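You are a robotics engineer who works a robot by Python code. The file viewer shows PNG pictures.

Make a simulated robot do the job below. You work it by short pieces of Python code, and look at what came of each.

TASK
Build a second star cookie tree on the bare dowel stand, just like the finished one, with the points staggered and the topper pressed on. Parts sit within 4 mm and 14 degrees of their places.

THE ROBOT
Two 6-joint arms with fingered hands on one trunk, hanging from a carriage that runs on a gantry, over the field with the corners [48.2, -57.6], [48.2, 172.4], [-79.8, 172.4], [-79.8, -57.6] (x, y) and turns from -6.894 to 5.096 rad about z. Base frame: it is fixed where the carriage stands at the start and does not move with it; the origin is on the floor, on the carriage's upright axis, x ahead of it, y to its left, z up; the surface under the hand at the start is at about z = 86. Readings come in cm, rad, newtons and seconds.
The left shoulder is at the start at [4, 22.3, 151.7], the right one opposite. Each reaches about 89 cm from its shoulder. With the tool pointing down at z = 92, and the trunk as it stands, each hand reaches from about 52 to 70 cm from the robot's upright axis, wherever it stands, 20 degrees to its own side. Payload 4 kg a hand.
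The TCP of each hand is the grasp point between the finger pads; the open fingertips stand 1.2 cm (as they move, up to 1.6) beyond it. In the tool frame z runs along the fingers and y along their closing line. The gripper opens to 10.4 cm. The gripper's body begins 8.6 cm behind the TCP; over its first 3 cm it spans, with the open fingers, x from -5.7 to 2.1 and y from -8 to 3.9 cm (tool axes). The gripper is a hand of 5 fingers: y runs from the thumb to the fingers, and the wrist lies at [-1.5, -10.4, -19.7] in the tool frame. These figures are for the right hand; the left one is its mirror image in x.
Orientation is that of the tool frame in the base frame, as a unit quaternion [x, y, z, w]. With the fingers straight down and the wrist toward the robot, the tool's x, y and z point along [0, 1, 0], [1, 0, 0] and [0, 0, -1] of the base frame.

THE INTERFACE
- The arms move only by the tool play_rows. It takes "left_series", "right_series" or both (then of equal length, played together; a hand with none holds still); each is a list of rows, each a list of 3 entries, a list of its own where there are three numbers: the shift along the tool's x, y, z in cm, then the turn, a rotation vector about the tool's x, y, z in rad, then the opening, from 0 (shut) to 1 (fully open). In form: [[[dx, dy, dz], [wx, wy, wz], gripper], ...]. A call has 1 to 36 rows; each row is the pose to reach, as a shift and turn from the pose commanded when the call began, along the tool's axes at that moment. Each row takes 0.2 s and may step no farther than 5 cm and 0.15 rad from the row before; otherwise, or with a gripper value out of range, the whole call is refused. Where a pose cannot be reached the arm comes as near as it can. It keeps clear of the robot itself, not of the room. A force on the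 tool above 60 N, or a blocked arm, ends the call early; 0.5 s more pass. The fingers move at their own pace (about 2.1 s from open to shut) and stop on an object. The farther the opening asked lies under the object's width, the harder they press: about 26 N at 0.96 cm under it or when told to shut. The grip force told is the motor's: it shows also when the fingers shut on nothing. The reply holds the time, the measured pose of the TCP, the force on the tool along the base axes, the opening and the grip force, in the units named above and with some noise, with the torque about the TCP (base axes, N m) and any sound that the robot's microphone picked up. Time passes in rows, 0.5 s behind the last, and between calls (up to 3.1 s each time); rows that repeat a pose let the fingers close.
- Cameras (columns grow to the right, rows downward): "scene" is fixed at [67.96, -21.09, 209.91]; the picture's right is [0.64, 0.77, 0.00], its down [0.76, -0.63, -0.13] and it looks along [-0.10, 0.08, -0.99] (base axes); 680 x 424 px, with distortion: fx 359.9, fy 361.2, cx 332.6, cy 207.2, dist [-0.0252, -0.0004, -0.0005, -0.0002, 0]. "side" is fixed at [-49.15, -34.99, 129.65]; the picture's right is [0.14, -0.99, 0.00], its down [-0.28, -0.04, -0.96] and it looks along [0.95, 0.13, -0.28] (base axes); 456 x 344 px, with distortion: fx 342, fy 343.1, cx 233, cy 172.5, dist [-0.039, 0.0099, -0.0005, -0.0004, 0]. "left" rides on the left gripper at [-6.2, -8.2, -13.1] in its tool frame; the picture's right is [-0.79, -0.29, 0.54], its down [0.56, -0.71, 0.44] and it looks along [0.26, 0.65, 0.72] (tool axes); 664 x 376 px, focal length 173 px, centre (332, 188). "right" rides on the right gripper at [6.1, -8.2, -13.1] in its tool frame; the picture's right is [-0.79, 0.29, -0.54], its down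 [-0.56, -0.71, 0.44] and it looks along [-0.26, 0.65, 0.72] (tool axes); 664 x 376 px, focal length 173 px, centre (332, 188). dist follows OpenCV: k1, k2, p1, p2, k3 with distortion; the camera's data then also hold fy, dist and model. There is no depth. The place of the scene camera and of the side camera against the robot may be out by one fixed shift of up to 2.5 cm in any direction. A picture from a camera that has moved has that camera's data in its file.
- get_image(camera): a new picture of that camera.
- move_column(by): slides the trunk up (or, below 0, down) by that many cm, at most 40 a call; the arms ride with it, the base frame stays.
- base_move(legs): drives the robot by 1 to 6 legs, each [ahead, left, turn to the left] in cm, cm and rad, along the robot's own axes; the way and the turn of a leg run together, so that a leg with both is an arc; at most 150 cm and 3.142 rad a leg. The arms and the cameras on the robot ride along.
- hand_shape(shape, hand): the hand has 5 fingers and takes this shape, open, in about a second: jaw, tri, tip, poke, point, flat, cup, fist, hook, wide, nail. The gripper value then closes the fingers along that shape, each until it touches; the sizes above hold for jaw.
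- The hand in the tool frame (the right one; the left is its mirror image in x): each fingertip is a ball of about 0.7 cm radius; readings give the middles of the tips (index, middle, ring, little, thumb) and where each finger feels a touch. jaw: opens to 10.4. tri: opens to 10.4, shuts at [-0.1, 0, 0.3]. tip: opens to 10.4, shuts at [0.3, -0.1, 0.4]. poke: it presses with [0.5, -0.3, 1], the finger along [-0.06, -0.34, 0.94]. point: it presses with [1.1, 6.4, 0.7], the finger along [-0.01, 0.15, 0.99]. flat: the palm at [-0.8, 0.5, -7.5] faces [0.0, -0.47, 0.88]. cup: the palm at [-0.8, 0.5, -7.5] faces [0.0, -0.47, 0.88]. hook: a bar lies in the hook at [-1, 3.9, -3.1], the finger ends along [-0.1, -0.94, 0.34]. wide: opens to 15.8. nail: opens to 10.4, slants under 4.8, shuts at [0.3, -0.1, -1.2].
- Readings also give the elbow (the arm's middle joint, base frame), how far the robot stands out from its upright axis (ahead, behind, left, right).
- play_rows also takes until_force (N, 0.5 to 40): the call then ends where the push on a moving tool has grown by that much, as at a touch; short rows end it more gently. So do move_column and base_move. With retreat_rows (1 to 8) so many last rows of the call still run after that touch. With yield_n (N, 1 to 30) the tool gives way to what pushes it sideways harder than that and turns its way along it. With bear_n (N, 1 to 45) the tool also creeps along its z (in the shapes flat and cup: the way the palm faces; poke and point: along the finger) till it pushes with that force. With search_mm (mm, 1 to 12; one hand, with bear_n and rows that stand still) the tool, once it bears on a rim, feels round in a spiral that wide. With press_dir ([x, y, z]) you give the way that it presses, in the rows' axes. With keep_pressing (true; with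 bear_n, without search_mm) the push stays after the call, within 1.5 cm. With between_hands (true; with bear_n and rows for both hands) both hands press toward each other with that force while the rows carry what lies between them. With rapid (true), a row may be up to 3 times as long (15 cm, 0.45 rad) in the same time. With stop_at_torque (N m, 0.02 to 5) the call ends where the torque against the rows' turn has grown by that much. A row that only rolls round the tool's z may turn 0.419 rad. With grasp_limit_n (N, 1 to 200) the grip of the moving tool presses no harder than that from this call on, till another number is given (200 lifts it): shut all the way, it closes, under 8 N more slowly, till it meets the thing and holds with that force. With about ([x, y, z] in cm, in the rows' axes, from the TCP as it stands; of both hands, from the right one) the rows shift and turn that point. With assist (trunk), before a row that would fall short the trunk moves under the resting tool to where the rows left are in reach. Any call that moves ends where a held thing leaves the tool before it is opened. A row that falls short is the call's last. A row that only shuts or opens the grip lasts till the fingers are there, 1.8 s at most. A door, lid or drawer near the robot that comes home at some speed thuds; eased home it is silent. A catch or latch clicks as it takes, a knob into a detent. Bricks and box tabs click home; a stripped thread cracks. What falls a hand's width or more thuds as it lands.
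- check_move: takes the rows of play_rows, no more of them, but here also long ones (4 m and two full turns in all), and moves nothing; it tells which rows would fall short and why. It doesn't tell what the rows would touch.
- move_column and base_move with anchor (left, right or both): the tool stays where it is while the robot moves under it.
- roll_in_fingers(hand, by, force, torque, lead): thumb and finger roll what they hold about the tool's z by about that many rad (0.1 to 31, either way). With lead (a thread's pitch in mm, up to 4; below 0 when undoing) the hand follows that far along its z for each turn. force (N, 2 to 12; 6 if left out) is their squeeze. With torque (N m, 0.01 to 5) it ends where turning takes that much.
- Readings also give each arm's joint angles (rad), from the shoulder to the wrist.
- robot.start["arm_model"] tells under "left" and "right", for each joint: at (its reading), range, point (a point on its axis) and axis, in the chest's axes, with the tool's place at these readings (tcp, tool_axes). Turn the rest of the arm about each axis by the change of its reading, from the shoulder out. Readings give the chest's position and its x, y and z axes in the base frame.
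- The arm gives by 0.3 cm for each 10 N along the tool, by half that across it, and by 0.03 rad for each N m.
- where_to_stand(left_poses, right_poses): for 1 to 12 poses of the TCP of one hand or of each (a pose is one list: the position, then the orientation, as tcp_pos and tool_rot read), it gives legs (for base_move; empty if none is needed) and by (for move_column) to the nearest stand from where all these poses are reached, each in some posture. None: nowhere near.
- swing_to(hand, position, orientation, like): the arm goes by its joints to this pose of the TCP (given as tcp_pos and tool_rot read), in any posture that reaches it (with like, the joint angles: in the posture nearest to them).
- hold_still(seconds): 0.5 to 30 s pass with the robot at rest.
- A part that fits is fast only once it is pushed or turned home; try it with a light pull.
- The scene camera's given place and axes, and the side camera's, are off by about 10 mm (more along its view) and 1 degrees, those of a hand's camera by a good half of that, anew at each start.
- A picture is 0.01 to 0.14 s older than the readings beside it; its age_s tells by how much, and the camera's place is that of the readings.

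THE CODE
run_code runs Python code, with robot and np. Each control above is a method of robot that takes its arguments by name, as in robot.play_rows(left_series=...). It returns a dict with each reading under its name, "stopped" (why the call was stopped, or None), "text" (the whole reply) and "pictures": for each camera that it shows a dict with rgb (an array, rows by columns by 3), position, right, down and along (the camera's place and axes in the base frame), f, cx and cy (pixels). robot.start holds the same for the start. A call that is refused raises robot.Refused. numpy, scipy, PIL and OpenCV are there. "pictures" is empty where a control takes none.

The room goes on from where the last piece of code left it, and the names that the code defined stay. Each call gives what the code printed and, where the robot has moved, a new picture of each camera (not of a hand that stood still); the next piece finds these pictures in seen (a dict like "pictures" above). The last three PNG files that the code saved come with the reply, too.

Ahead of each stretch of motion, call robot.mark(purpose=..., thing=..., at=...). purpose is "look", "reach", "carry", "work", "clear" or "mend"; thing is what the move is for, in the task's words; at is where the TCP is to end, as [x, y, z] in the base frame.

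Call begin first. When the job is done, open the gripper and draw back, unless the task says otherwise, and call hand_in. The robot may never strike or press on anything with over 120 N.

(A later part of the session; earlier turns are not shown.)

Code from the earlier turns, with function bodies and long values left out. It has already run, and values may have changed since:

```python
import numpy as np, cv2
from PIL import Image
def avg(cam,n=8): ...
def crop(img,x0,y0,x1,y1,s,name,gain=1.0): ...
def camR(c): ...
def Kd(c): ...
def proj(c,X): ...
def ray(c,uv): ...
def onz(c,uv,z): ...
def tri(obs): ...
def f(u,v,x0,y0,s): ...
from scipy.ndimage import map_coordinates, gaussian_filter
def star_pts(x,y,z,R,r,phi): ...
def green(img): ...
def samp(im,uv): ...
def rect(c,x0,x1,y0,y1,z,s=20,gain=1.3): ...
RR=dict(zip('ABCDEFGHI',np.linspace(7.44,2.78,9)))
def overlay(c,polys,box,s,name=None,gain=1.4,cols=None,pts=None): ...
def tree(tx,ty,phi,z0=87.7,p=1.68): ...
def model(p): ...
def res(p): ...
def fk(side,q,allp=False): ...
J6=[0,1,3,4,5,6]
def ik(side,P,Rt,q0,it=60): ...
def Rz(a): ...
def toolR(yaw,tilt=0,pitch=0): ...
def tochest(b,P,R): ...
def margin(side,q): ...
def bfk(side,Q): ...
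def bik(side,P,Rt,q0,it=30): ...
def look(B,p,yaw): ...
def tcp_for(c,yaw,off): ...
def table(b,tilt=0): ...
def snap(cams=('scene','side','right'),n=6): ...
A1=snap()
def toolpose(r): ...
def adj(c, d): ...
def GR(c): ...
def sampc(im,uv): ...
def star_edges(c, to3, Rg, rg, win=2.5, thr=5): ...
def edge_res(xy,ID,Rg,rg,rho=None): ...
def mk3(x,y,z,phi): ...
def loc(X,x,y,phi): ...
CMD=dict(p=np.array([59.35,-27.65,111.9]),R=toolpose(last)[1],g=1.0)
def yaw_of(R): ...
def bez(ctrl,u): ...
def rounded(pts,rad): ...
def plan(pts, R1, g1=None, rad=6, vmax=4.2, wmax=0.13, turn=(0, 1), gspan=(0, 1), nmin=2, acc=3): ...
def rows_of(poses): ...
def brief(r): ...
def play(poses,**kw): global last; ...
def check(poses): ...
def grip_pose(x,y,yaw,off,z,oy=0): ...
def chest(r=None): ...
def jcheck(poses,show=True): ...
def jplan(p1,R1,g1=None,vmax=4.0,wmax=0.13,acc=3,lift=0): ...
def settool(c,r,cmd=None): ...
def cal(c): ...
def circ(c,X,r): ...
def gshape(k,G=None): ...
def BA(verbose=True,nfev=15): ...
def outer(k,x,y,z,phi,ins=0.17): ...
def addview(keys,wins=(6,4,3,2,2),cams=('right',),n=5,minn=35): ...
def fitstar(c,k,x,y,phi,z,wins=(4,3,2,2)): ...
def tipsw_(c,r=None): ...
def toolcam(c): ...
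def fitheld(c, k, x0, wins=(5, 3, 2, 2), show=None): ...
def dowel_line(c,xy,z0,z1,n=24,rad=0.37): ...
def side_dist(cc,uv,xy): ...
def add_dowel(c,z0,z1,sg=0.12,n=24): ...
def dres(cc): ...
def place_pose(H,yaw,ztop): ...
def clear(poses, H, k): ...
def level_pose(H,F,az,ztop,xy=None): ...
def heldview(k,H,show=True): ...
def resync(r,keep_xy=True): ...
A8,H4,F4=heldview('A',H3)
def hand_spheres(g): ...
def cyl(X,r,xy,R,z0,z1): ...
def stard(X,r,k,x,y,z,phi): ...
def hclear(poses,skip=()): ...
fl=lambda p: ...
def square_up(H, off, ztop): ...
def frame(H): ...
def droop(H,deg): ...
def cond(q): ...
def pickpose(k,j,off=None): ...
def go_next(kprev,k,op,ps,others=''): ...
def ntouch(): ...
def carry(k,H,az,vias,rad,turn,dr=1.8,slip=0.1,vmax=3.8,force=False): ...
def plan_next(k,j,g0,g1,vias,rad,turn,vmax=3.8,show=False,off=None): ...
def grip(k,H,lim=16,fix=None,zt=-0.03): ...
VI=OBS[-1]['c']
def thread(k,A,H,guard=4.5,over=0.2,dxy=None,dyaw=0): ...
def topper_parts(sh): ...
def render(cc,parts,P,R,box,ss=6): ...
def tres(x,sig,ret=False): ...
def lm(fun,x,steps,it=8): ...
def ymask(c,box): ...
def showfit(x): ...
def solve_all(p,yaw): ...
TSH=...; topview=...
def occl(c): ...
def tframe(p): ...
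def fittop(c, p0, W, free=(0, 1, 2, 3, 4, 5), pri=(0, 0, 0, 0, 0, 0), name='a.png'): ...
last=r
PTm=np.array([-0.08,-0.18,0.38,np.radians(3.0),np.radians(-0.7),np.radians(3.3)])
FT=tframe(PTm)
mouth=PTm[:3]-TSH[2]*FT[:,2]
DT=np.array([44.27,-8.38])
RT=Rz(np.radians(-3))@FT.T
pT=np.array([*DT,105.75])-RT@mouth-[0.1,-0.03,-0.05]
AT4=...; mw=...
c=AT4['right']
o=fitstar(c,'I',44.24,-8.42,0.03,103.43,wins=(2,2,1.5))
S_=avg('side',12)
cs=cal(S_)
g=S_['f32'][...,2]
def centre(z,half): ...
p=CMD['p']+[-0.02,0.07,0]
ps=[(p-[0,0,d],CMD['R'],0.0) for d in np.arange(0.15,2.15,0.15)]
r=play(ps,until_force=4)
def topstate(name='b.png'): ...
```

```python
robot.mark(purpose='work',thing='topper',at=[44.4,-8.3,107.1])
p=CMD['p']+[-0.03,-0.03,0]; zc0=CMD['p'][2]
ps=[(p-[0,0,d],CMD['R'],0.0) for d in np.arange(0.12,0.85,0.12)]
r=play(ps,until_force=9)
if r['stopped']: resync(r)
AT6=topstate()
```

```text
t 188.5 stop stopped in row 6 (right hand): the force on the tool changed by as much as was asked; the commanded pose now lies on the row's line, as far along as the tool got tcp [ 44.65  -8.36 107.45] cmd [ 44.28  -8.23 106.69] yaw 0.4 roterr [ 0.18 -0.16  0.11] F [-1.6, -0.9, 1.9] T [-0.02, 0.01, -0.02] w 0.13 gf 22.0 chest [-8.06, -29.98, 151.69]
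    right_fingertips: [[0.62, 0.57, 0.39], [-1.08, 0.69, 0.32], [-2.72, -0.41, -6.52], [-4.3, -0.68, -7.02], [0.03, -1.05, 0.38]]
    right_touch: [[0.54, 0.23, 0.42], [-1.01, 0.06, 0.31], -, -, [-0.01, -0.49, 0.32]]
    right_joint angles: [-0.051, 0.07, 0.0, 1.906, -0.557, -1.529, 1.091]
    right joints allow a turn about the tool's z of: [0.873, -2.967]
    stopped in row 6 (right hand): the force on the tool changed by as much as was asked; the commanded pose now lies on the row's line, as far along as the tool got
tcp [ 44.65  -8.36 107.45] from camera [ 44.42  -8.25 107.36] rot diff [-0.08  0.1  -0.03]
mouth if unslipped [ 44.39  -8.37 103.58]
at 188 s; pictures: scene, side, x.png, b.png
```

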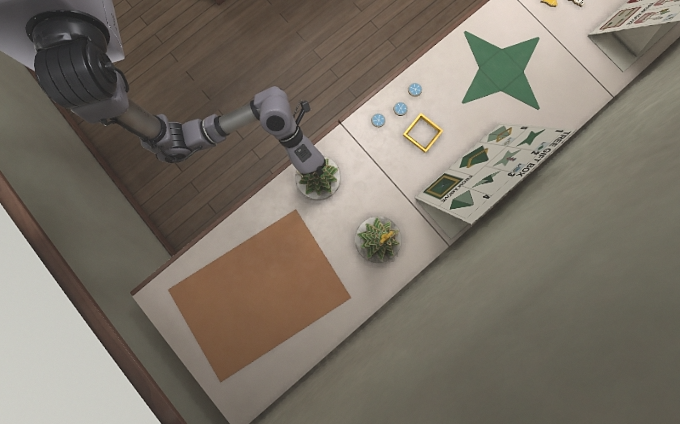

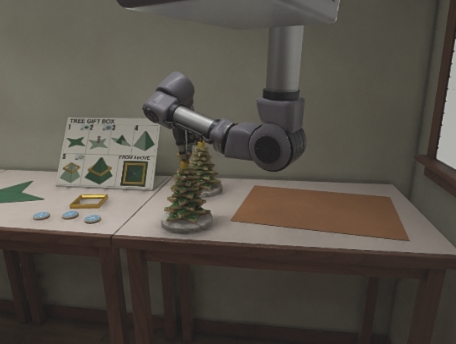

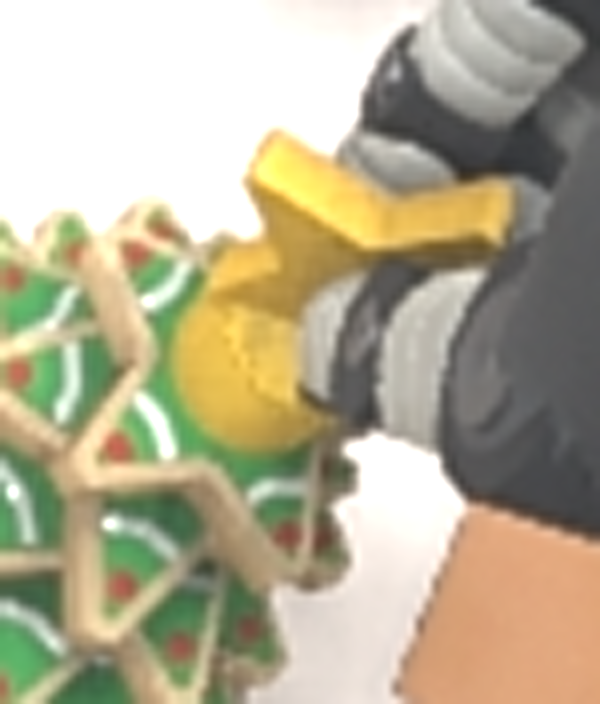

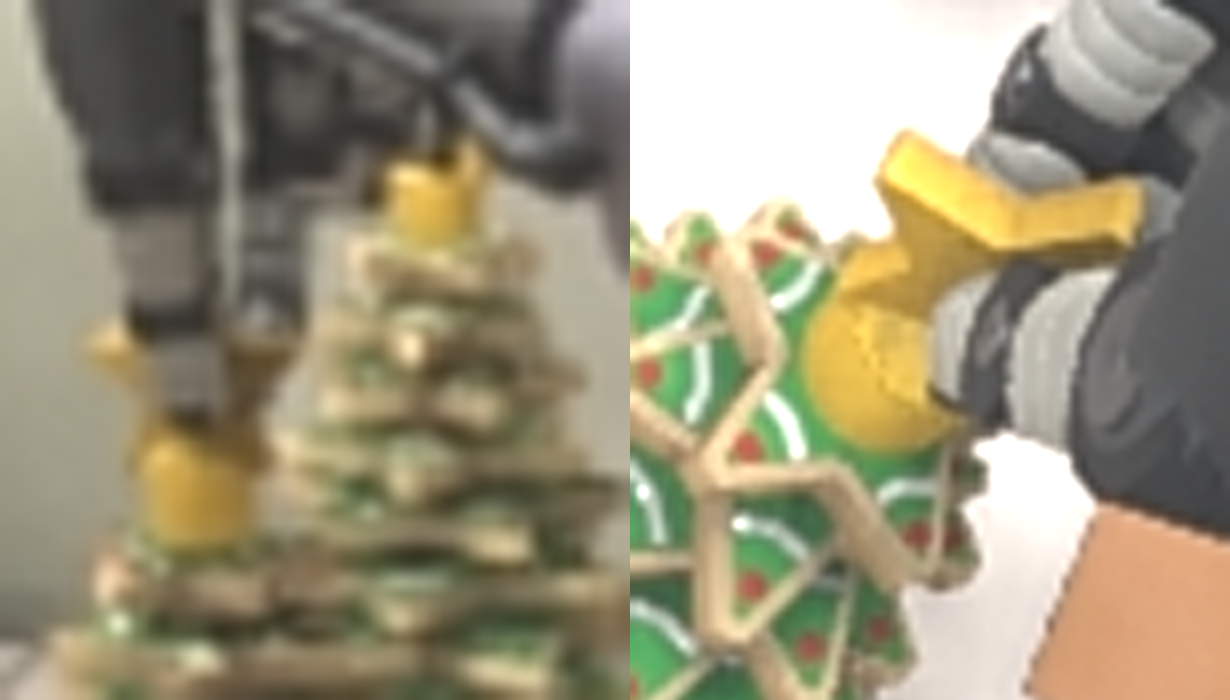

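```python
p=CMD['p'].copy()
ps=[(p+[0,0,d],CMD['R'],0.0) for d in np.arange(0.07,0.64,0.07)]
r=play(ps,until_force=4.5)
if r['stopped']: resync(r)
AT7=topstate()
```

```text
t 190.0 stop stopped in row 5 (right hand): the force on the tool changed by as much as was asked; the commanded pose now lies on the row's line, as far along as the tool got tcp [ 44.64  -8.38 107.48] cmd [ 44.28  -8.23 108.08] yaw 0.4 roterr [ 0.18 -0.16  0.11] F [0.2, 0.3, -0.7] T [0.01, -0.02, 0.01] w 0.13 gf 22.0 chest [-8.06, -29.97, 151.7]
    right_fingertips: [[0.62, 0.57, 0.39], [-1.08, 0.69, 0.32], [-2.72, -0.41, -6.52], [-4.3, -0.68, -7.02], [0.03, -1.05, 0.38]]
    right_touch: [[0.64, 0.22, 0.44], [-1.04, 0.07, 0.3], -, -, [-0.03, -0.6, 0.23]]
    right_joint angles: [-0.052, 0.07, 0.0, 1.908, -0.557, -1.529, 1.091]
    right joints allow a turn about the tool's z of: [0.873, -2.967]
    stopped in row 5 (right hand): the force on the tool changed by as much as was asked; the commanded pose now lies on the row's line, as far along as the tool got
tcp [ 44.64  -8.38 107.48] from camera [ 44.4   -8.27 107.38] rot diff [-0.1   0.11 -0.04]
mouth if unslipped [ 44.37  -8.39 103.6 ]
at 190 s; pictures: scene, side, x.png, b.png
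```

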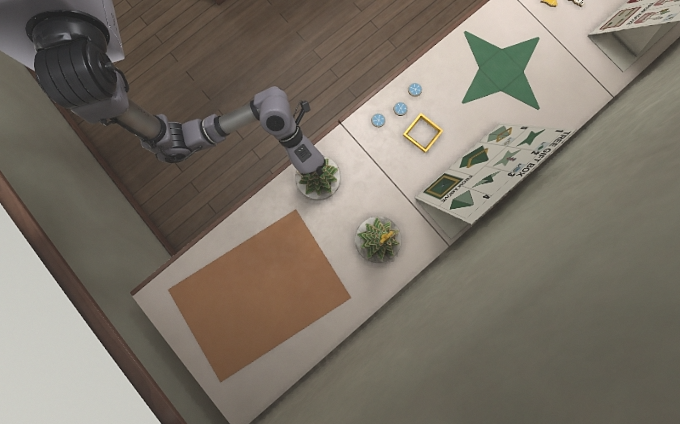

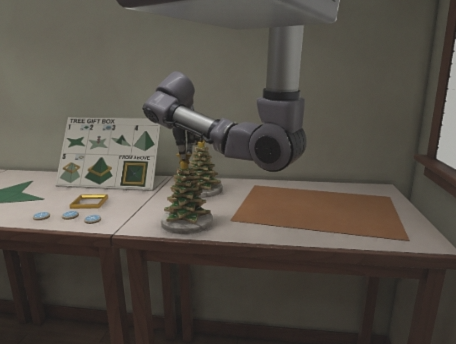

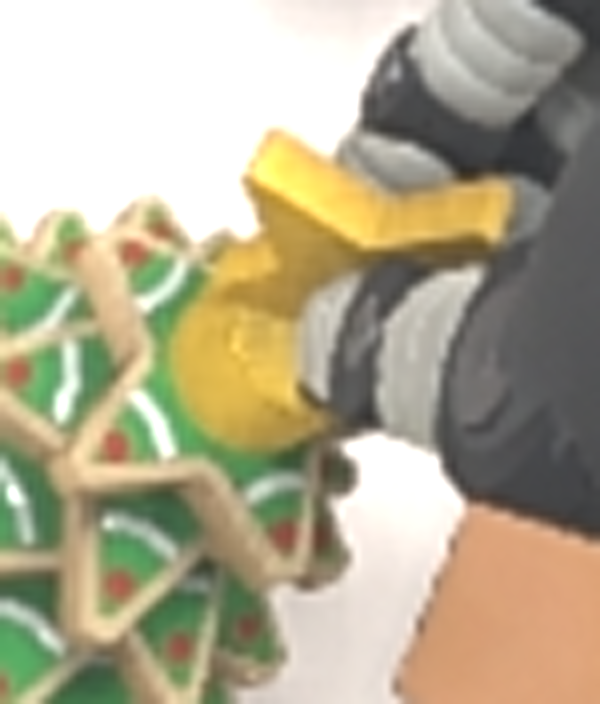

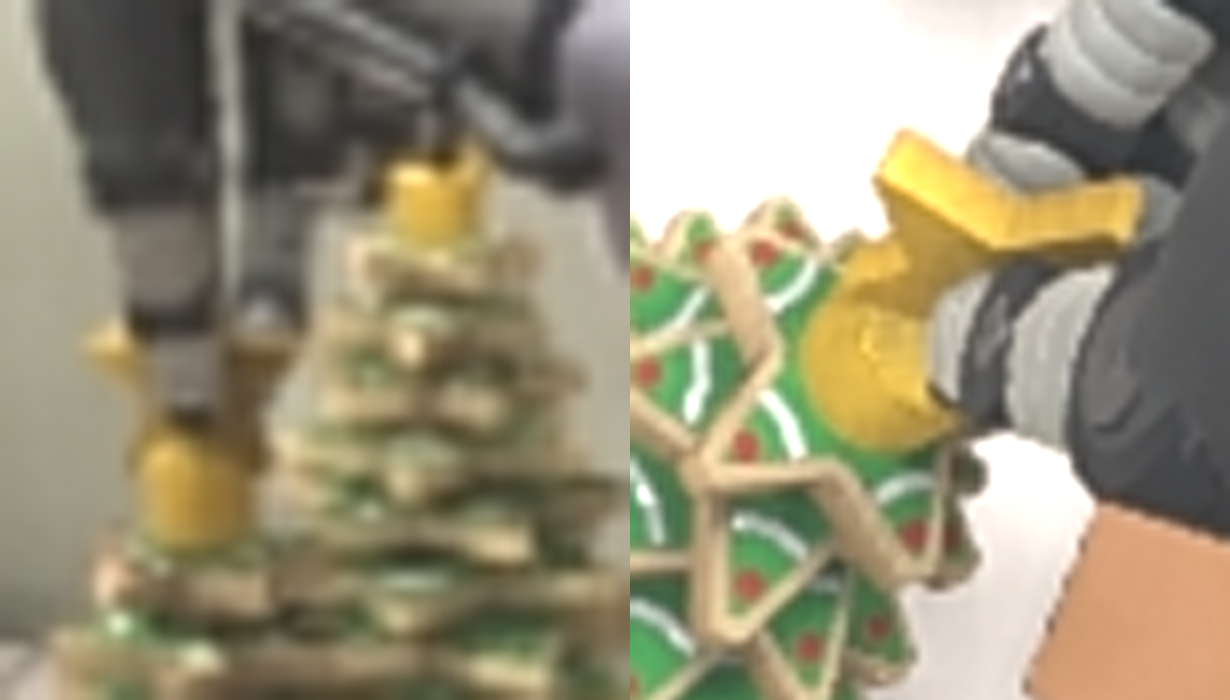

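```python
p0=CMD['p'].copy(); op=[(p0,CMD['R'].copy(),0.4)]; keep=dict(CMD); CMD['g']=0.4
pe=np.array([46.,-25,112.5])
ps=plan([p0+[0,0,5.5],pe],toolR(5),g1=1.0,rad=2.5,turn=(0.35,1),gspan=(0,0.8),vmax=3.0,acc=3); CMD.update(keep)
o=jcheck(ps); c=check(op+ps)
if 'fall short' not in c['text']:
    robot.mark(purpose='clear',thing='topper',at=fl(pe)); r=play(op+ps)
    AF=addview('',cams=('right','side','scene'),n=8)
    crop(AF['side']['f32'],150,122,235,240,9,'a.png',1.6); crop(AF['scene']['f32'],285,145,410,272,8,'b.png',1.15)
```

```text
ik err 2.58 max dq 0.47 q1 range 0.07 1.27 elbow min 1.92 wrist -1.73 -1.44
12 right hand would fall short: row 10, 11, 12 (row 10: the arm can't take that pose from this posture; short by 0.4 cm and 0.0 rad; the last pose is in reach with the trunk moved by -45.0 cm; with assist the robot looks for a place from which the rows are in reach)
right fingertips at the last pose, as now bent (base frame): [[46.7, -24.4, 112.0], [46.8, -26.0, 112.1], [46.0, -27.8, 118.9], [45.8, -29.4, 119.4], [45.1, -25.2, 112.1]]
at 190 s; pictures: scene, side
```

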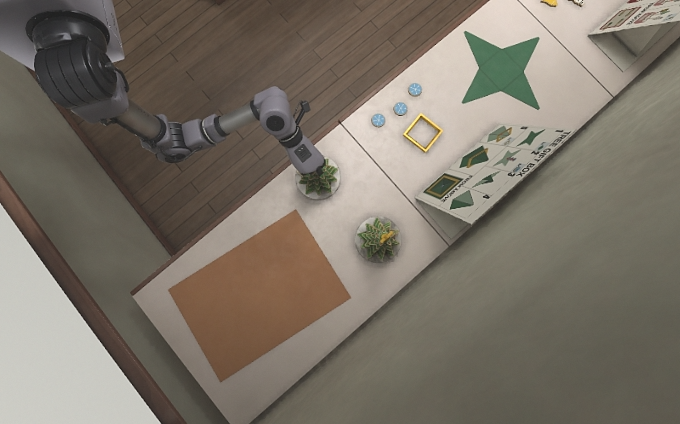

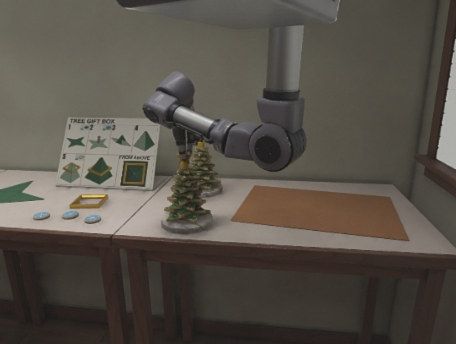

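```python
keep=dict(CMD); CMD['g']=0.4
pe=np.array([53.,-23,111.5])
ps=plan([p0+[0,0,5.8],pe],toolR(15),g1=1.0,rad=2.5,turn=(0.4,1),gspan=(0,0.8),vmax=3.0,acc=3); CMD.update(keep)
o=jcheck(ps); c=check(op+ps); print([(p-p0).round(1).tolist() for p,R,g in ps])
if 'fall short' not in c['text']:
    robot.mark(purpose='clear',thing='topper',at=fl(pe)); r=play(op+ps)
    AF=addview('',cams=('right','side','scene'),n=8)
    crop(AF['side']['f32'],150,122,235,240,9,'a.png',1.6); crop(AF['scene']['f32'],285,145,410,272,8,'b.png',1.15)
```

```text
ik err 6.24 max dq 0.36 q1 range 0.07 1.12 elbow min 1.92 wrist -1.71 -1.22
12 right hand would fall short: row 10, 11, 12 (row 10: the arm can't take that pose from this posture; short by 2.0 cm and 0.035 rad; the last pose is in reach with the trunk moved by -50.0 cm; with assist the robot looks for a place from which the rows are in reach)
right fingertips at the last pose, as now bent (base frame): [[53.6, -22.3, 111.0], [54.0, -23.9, 111.1], [53.4, -25.8, 117.9], [53.6, -27.4, 118.4], [52.2, -23.3, 111.1]]
[[0.0, 0.0, 0.5], [0.0, 0.0, 1.8], [0.0, -0.1, 4.1], [1.1, -1.8, 5.6], [2.5, -4.2, 5.3], [3.9, -6.5, 5.0], [5.2, -8.9, 4.7], [6.6, -11.2, 4.4], [7.8, -13.2, 4.2], [8.5, -14.4, 4.1], [8.7, -14.8, 4.0]]
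at 190 s; pictures: scene, side
```

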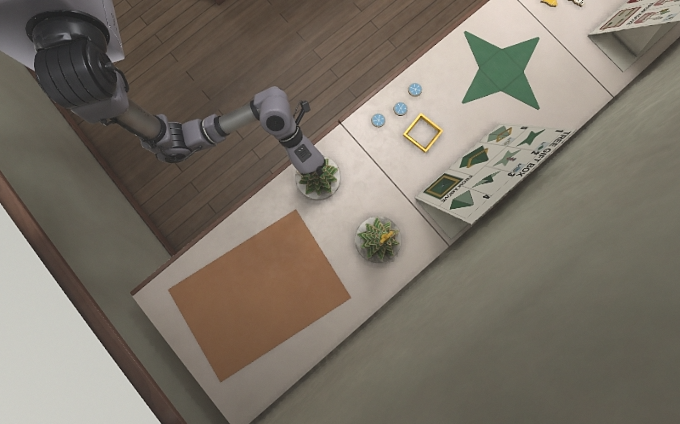

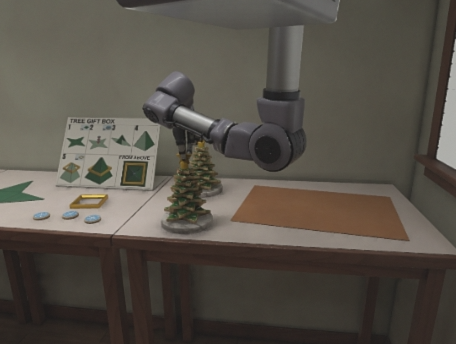

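```python
best=[]
for pe in ([44,-20,112],[42,-21,111],[46,-19,112],[48,-18,112],[44,-22,109],[40,-20,112]):
    for yw in (-20,-10,0):
        q,e=ik('right',*tochest(chest(),pe,toolR(yw)),np.array(last['right_joint angles'])); print(pe,yw,q[J6].round(2),round(e,1))
```

```text
[44, -20, 112] -20 [-0.24  0.33  2.22 -0.36 -1.95  1.44] 0.0
[44, -20, 112] -10 [-0.31  0.38  2.27 -0.29 -1.85  1.37] 0.0
[44, -20, 112] 0 [-0.4   0.48  2.32 -0.2  -1.73  1.33] 0.0
[42, -21, 111] -20 [-0.29  0.25  2.24 -0.43 -1.91  1.42] 0.0
[42, -21, 111] -10 [-0.36  0.3   2.29 -0.37 -1.81  1.34] 0.0
[42, -21, 111] 0 [-0.45  0.38  2.33 -0.29 -1.7   1.29] 0.0
[46, -19, 112] -20 [-0.19  0.38  2.17 -0.3  -1.94  1.46] 0.0
[46, -19, 112] -10 [-0.27  0.44  2.22 -0.23 -1.84  1.4 ] 0.0
[46, -19, 112] 0 [-0.36  0.54  2.27 -0.14 -1.72  1.36] 0.0
[48, -18, 112] -20 [-0.15  0.42  2.11 -0.25 -1.93  1.48] 0.0
[48, -18, 112] -10 [-0.23  0.49  2.17 -0.17 -1.83  1.41] 0.0
[48, -18, 112] 0 [-0.31  0.58  2.21 -0.08 -1.71  1.37] 0.0
[44, -22, 109] -20 [-0.34  0.36  2.19 -0.32 -1.85  1.53] 0.0
[44, -22, 109] -10 [-0.42  0.42  2.24 -0.27 -1.73  1.46] 0.0
[44, -22, 109] 0 [-0.51  0.51  2.27 -0.2  -1.61  1.42] 0.0
[40, -20, 112] -20 [-0.25  0.13  2.26 -0.56 -1.92  1.31] 0.0
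[40, -20, 112] -10 [-0.31  0.17  2.31 -0.49 -1.83  1.22] 0.0
[40, -20, 112] 0 [-0.39  0.23  2.36 -0.4  -1.73  1.15] 0.0
at 190 s; pictures: none, as the robot has not moved
```

```python
keep=dict(CMD); CMD['g']=0.4
pe=np.array([43.,-21.5,112.])
ps=plan([p0+[0,0,5.8],pe],toolR(0),g1=1.0,rad=2.5,turn=(0.4,1),gspan=(0,0.8),vmax=3.0,acc=3); CMD.update(keep)
o=jcheck(ps); c=check(op+ps)
if 'fall short' not in c['text']:
    robot.mark(purpose='clear',thing='topper',at=fl(pe)); r=play(op+ps)
    AF=addview('',cams=('right','side','scene'),n=8)
    crop(AF['side']['f32'],150,122,235,240,9,'a.png',1.6); crop(AF['scene']['f32'],285,145,410,272,8,'b.png',1.15)
```

```text
ik err 0.01 max dq 0.1 q1 range 0.07 0.5 elbow min 1.92 wrist -1.74 -1.55
11 every row is in reach
right fingertips at the last pose, as now bent (base frame): [[43.7, -21.0, 111.5], [43.7, -22.6, 111.6], [42.7, -24.3, 118.4], [42.4, -25.9, 118.9], [42.1, -21.6, 111.6]]
t 194.1 stop None tcp [ 43.24 -21.51 111.96] cmd [ 43.  -21.5 112. ] yaw 0.2 roterr [ 0.24 -0.41  0.16] F [0.0, -1.0, 0.1] T [-0.04, 0.02, -0.01] w 9.86 gf 0.1 chest [-8.06, -29.97, 151.7]
    right_fingertips: [[1.07, 5.71, 0.41], [-1.03, 5.86, 0.35], [-2.53, -0.83, -5.59], [-4.19, -1.01, -6.16], [0.02, -5.85, 0.25]]
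    right_joint angles: [-0.476, 0.504, 0.0, 2.356, -0.201, -1.71, 1.381]
    right joints allow a turn about the tool's z of: [0.349, -0.349]
tcp [ 43.24 -21.51 111.96] from camera [ 43.25 -21.35 111.73] rot diff [ 0.02 -0.06  0.02]
at 194 s; pictures: scene, right, side, a.png, b.png
```

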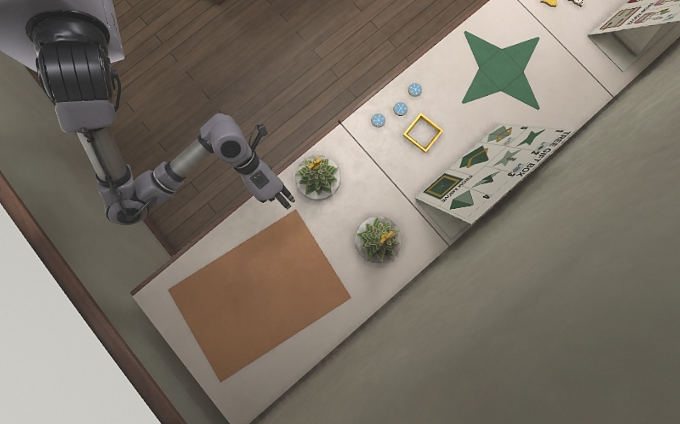

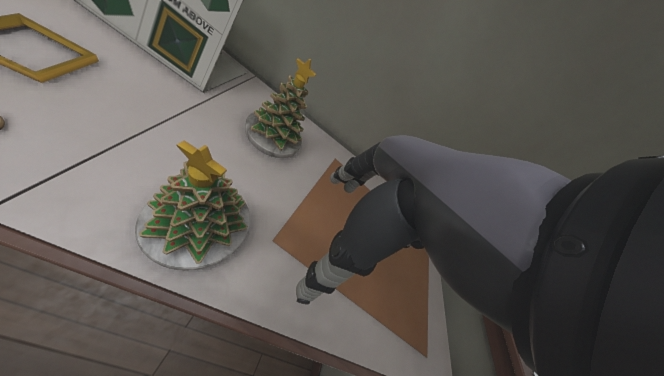

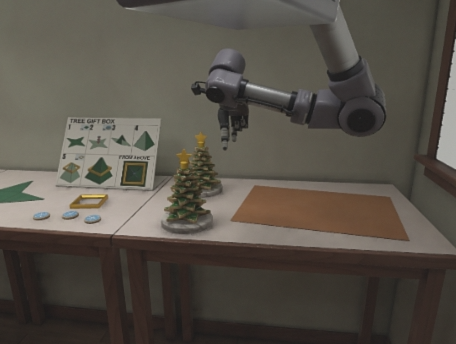

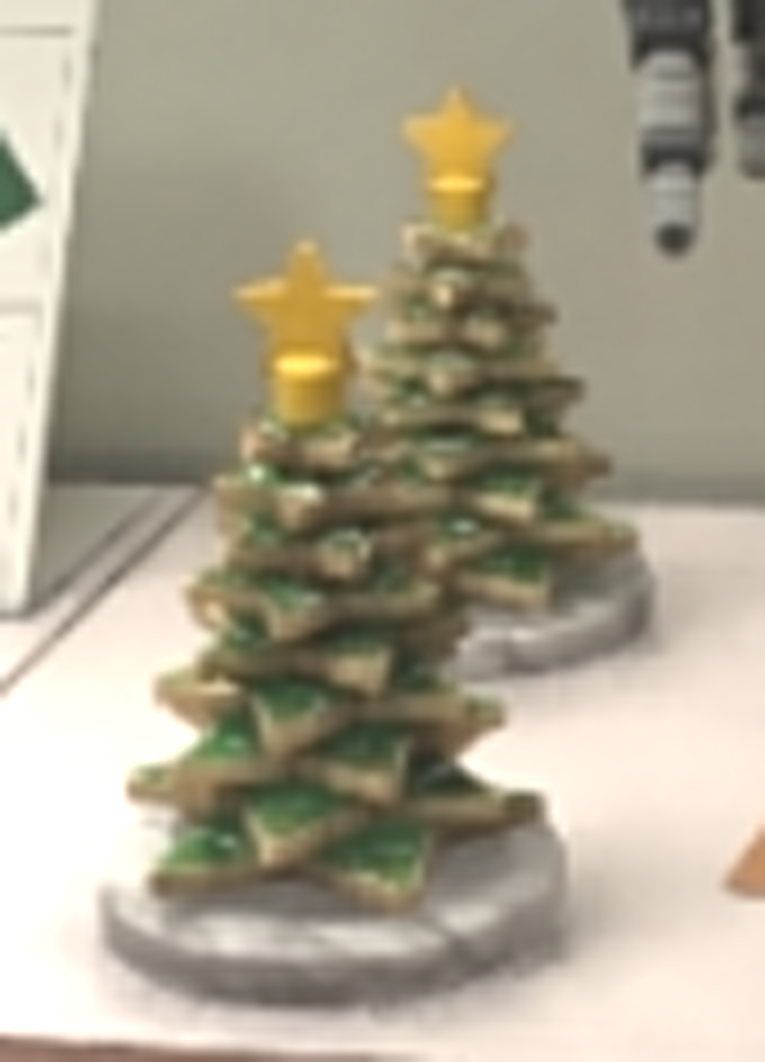

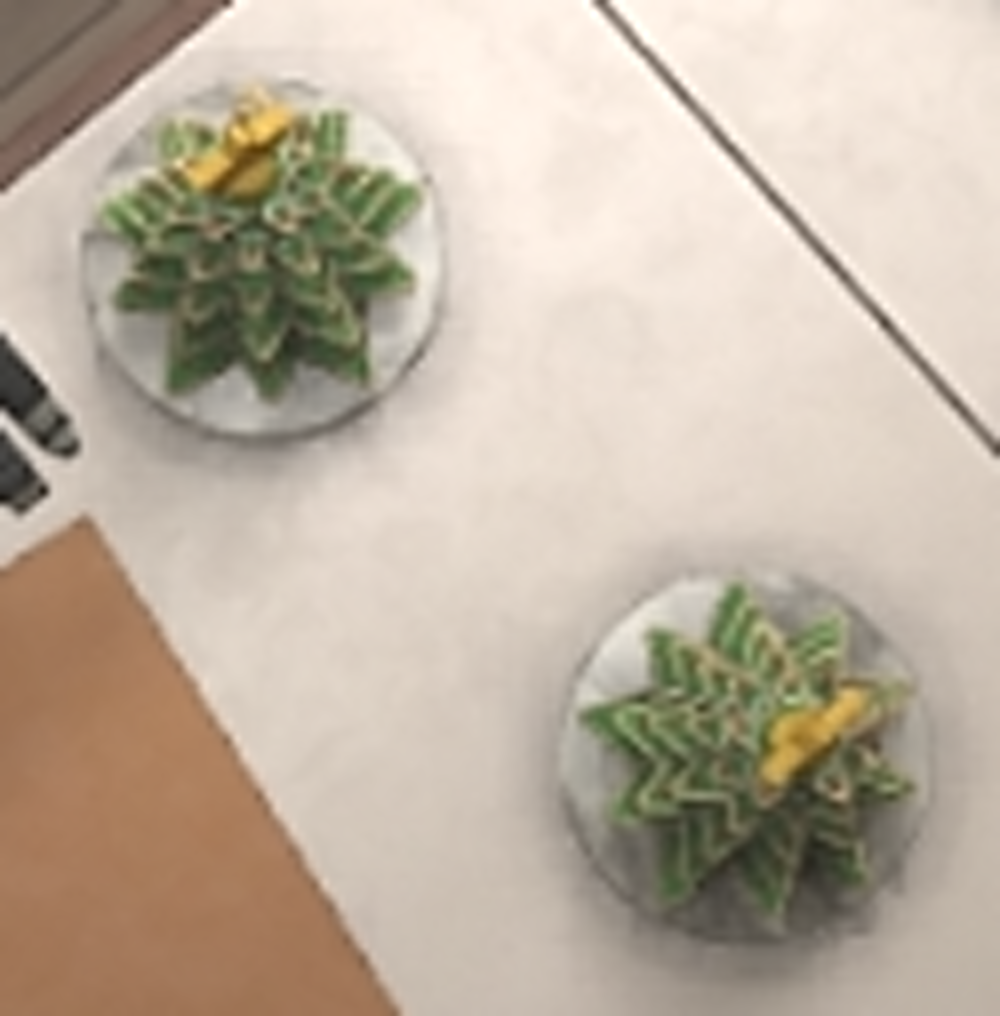

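```python
c=AF['right']; cc=cal(c)
def ideal(x,y,phi): return [star_pts(x,y,89.83+1.697*i,RR[k],0.55*RR[k],phi+i*np.pi/5) for i,k in enumerate('ABCDEFGHI')]
pts=[(t[::2],(255,0,0) if i%2==0 else (0,80,255)) for T in (ideal(44.25,-8.4,np.radians(-1)),ideal(74.15,-6.65,np.radians(-1))) for i,t in enumerate(T)]
overlay(cc,[],(128,132,260,275),7,'a.png',gain=1.7,pts=pts); overlay(cc,[],(238,50,325,162),9,'b.png',gain=1.7,pts=pts)
parts=topper_parts(TSH)
for nm,x0,boxes in (('new',[44.25,-8.4,103.6,-0.05],[(AF['right'],(172,136,230,190)),(AF['side'],(174,146,193,168))]),('model',[74.2,-6.65,103.6,-0.05],[(AF['right'],(290,54,320,92)),(AF['side'],(193,130,209,147))])):
    ms=[(cal(v),b,ymask(v,b)) for v,b in boxes]
    fn=lambda x:np.concatenate([gaussian_filter(render(k_,parts,x[:3],Rz(x[3]),b)-m,1).ravel()*(1 if j==0 else 2) for j,(k_,b,m) in enumerate(ms)])
    x=lm(fn,np.array(x0,float),np.full(4,0.03),8); print(nm,'topper foot',x[:3].round(2),'turn',np.degrees(x[3]).round(1))
d=np.abs(AF['scene']['f32']-A1['scene']['f32']).max(-1); Image.fromarray(np.clip(d*4,0,255).astype(np.uint8)).save('c.png')
```

```text
new topper foot [ 44.27  -8.3  103.26] turn -6.0
model topper foot [ 75.17  -6.39 102.88] turn -23.7
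at 194 s; pictures: a.png, b.png, c.png
```

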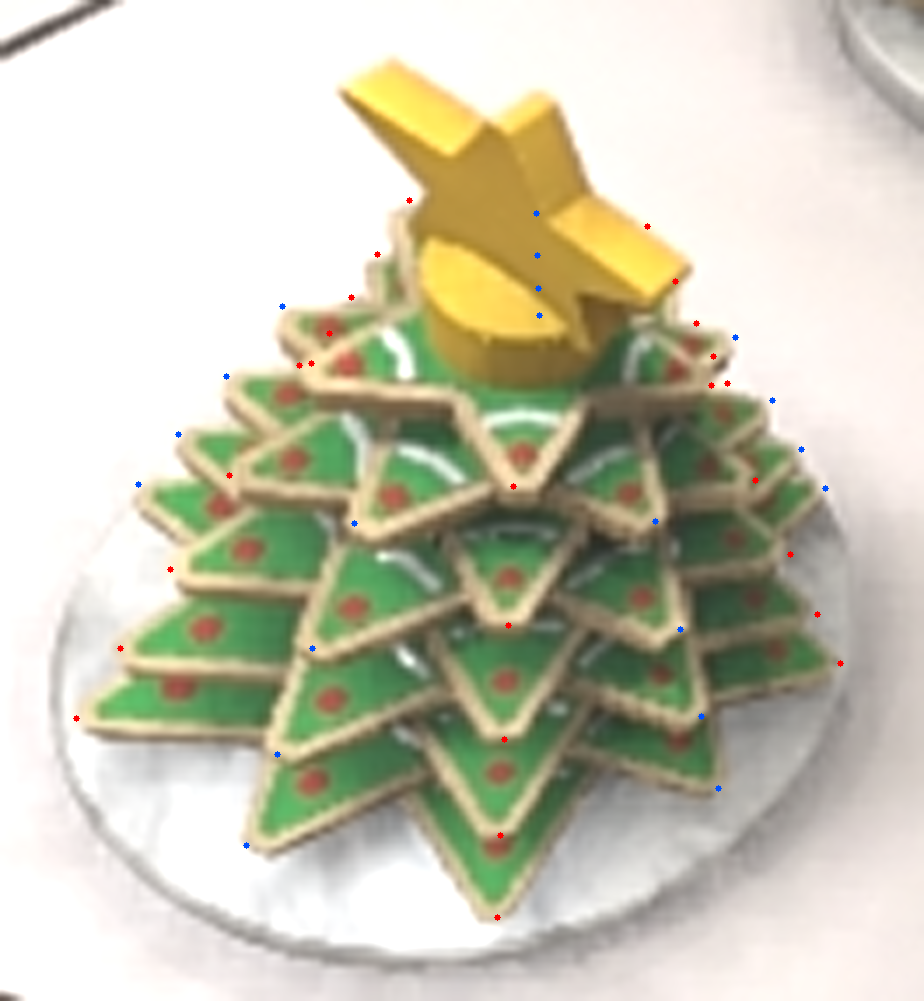

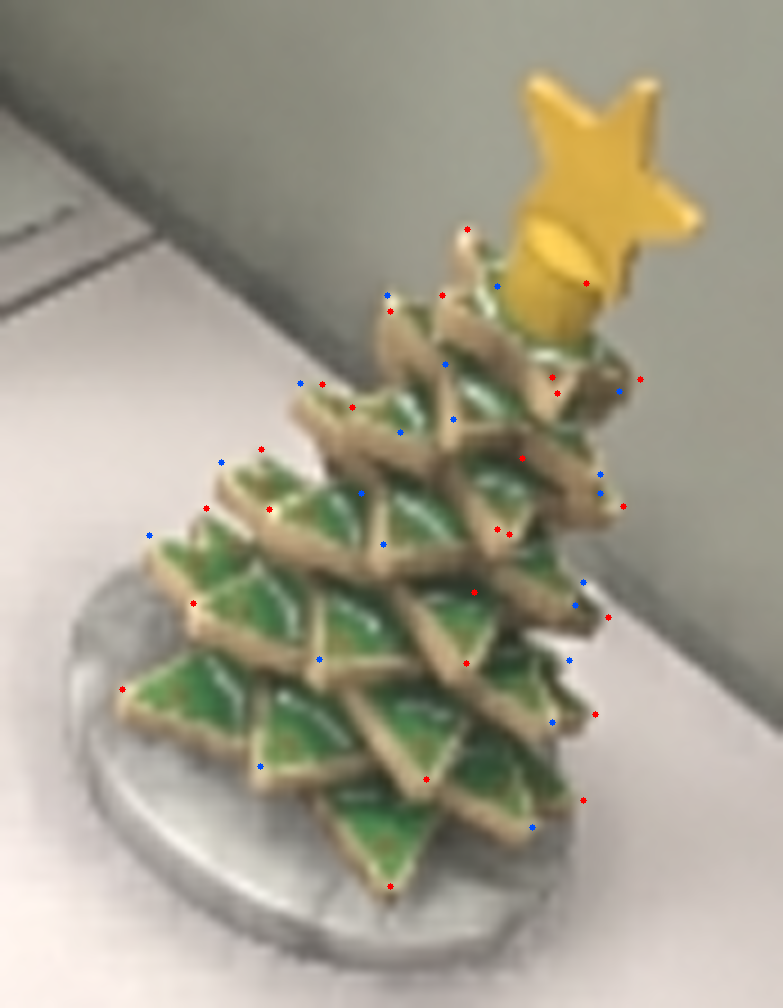

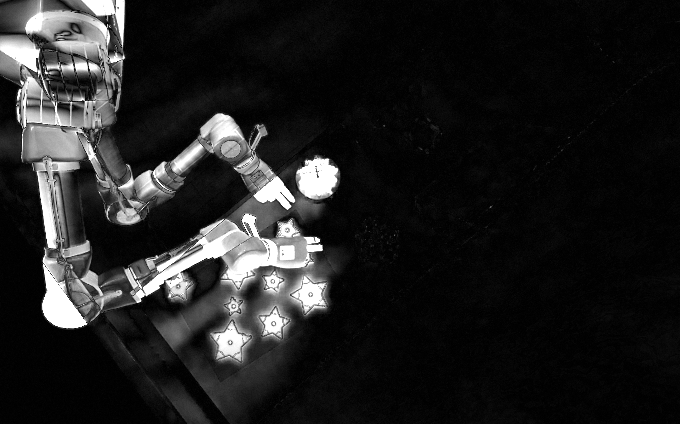

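```python
parts=topper_parts(TSH)
SC=avg('scene',12); SC['name']='scene'
def ymask2(c,box):
    x0,y0,x1,y1=box; im=c['f32'][y0:y1,x0:x1]; return np.clip(((im[...,0]-im[...,2])/(im[...,0]+5)-0.42)/0.15,0,1)*np.clip((im[...,0]-im[...,1]-5)/12,0,1)
for nm,x0,views in (('new',[44.27,-8.35,103.5,-0.07],[(SC,(304,153,326,173),ymask2,3),(AF['right'],(172,136,230,190),ymask,1),(AF['side'],(174,146,193,168),ymask2,2)]),
                    ('model',[74.25,-6.65,103.6,-0.03],[(SC,(377,228,398,247),ymask2,3),(VI,(496,10,570,68),ymask,1),(A8['right'],(550,82,635,140),ymask,1),(AF['side'],(193,130,209,147),ymask2,2)])):
    ms=[(cal(v),b,mk(v,b),w_) for v,b,mk,w_ in views]
    fn=lambda x:np.concatenate([gaussian_filter(render(k_,parts,x[:3],Rz(x[3]),b)-m,0.8).ravel()*w_ for k_,b,m,w_ in ms])
    x=lm(fn,np.array(x0,float),np.full(4,0.03),8); print(nm,'foot',x[:3].round(2),'turn',np.degrees(x[3]).round(1))
    m=ms[0][2]; b=ms[0][1]; vv,uu=np.nonzero(m>0.5); X=onz(ms[0][0],np.c_[uu+b[0],vv+b[1]],107.7)[:,:2]; X-=X.mean(0); e=np.linalg.svd(X)[2][0]; print('   from above only',((np.degrees(np.arctan2(e[1],e[0])))%180-90).round(1))
cs=cal(AF['side'])
for nm,uv,xy in (('new',f(305,240,150,122,9),(44.27,-8.35)),('model',f(456,88,150,122,9),(74.25,-6.65))):
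    v=ray(cs,uv)[0]; t=(xy[0]-cs['position'][0])/v[0]; print(nm,'tip height',(cs['position']+t*v).round(2))
```

```text
new foot [ 44.22  -8.33 103.37] turn -5.8
   from above only 4.4
model foot [ 74.32  -6.62 103.67] turn -4.9
   from above only -2.6
new tip height [ 44.27  -8.38 109.56]
model tip height [ 74.25  -6.55 109.52]
at 194 s; pictures: none, as the robot has not moved
```

Request:
hand_in()

```text
Handed in.
```

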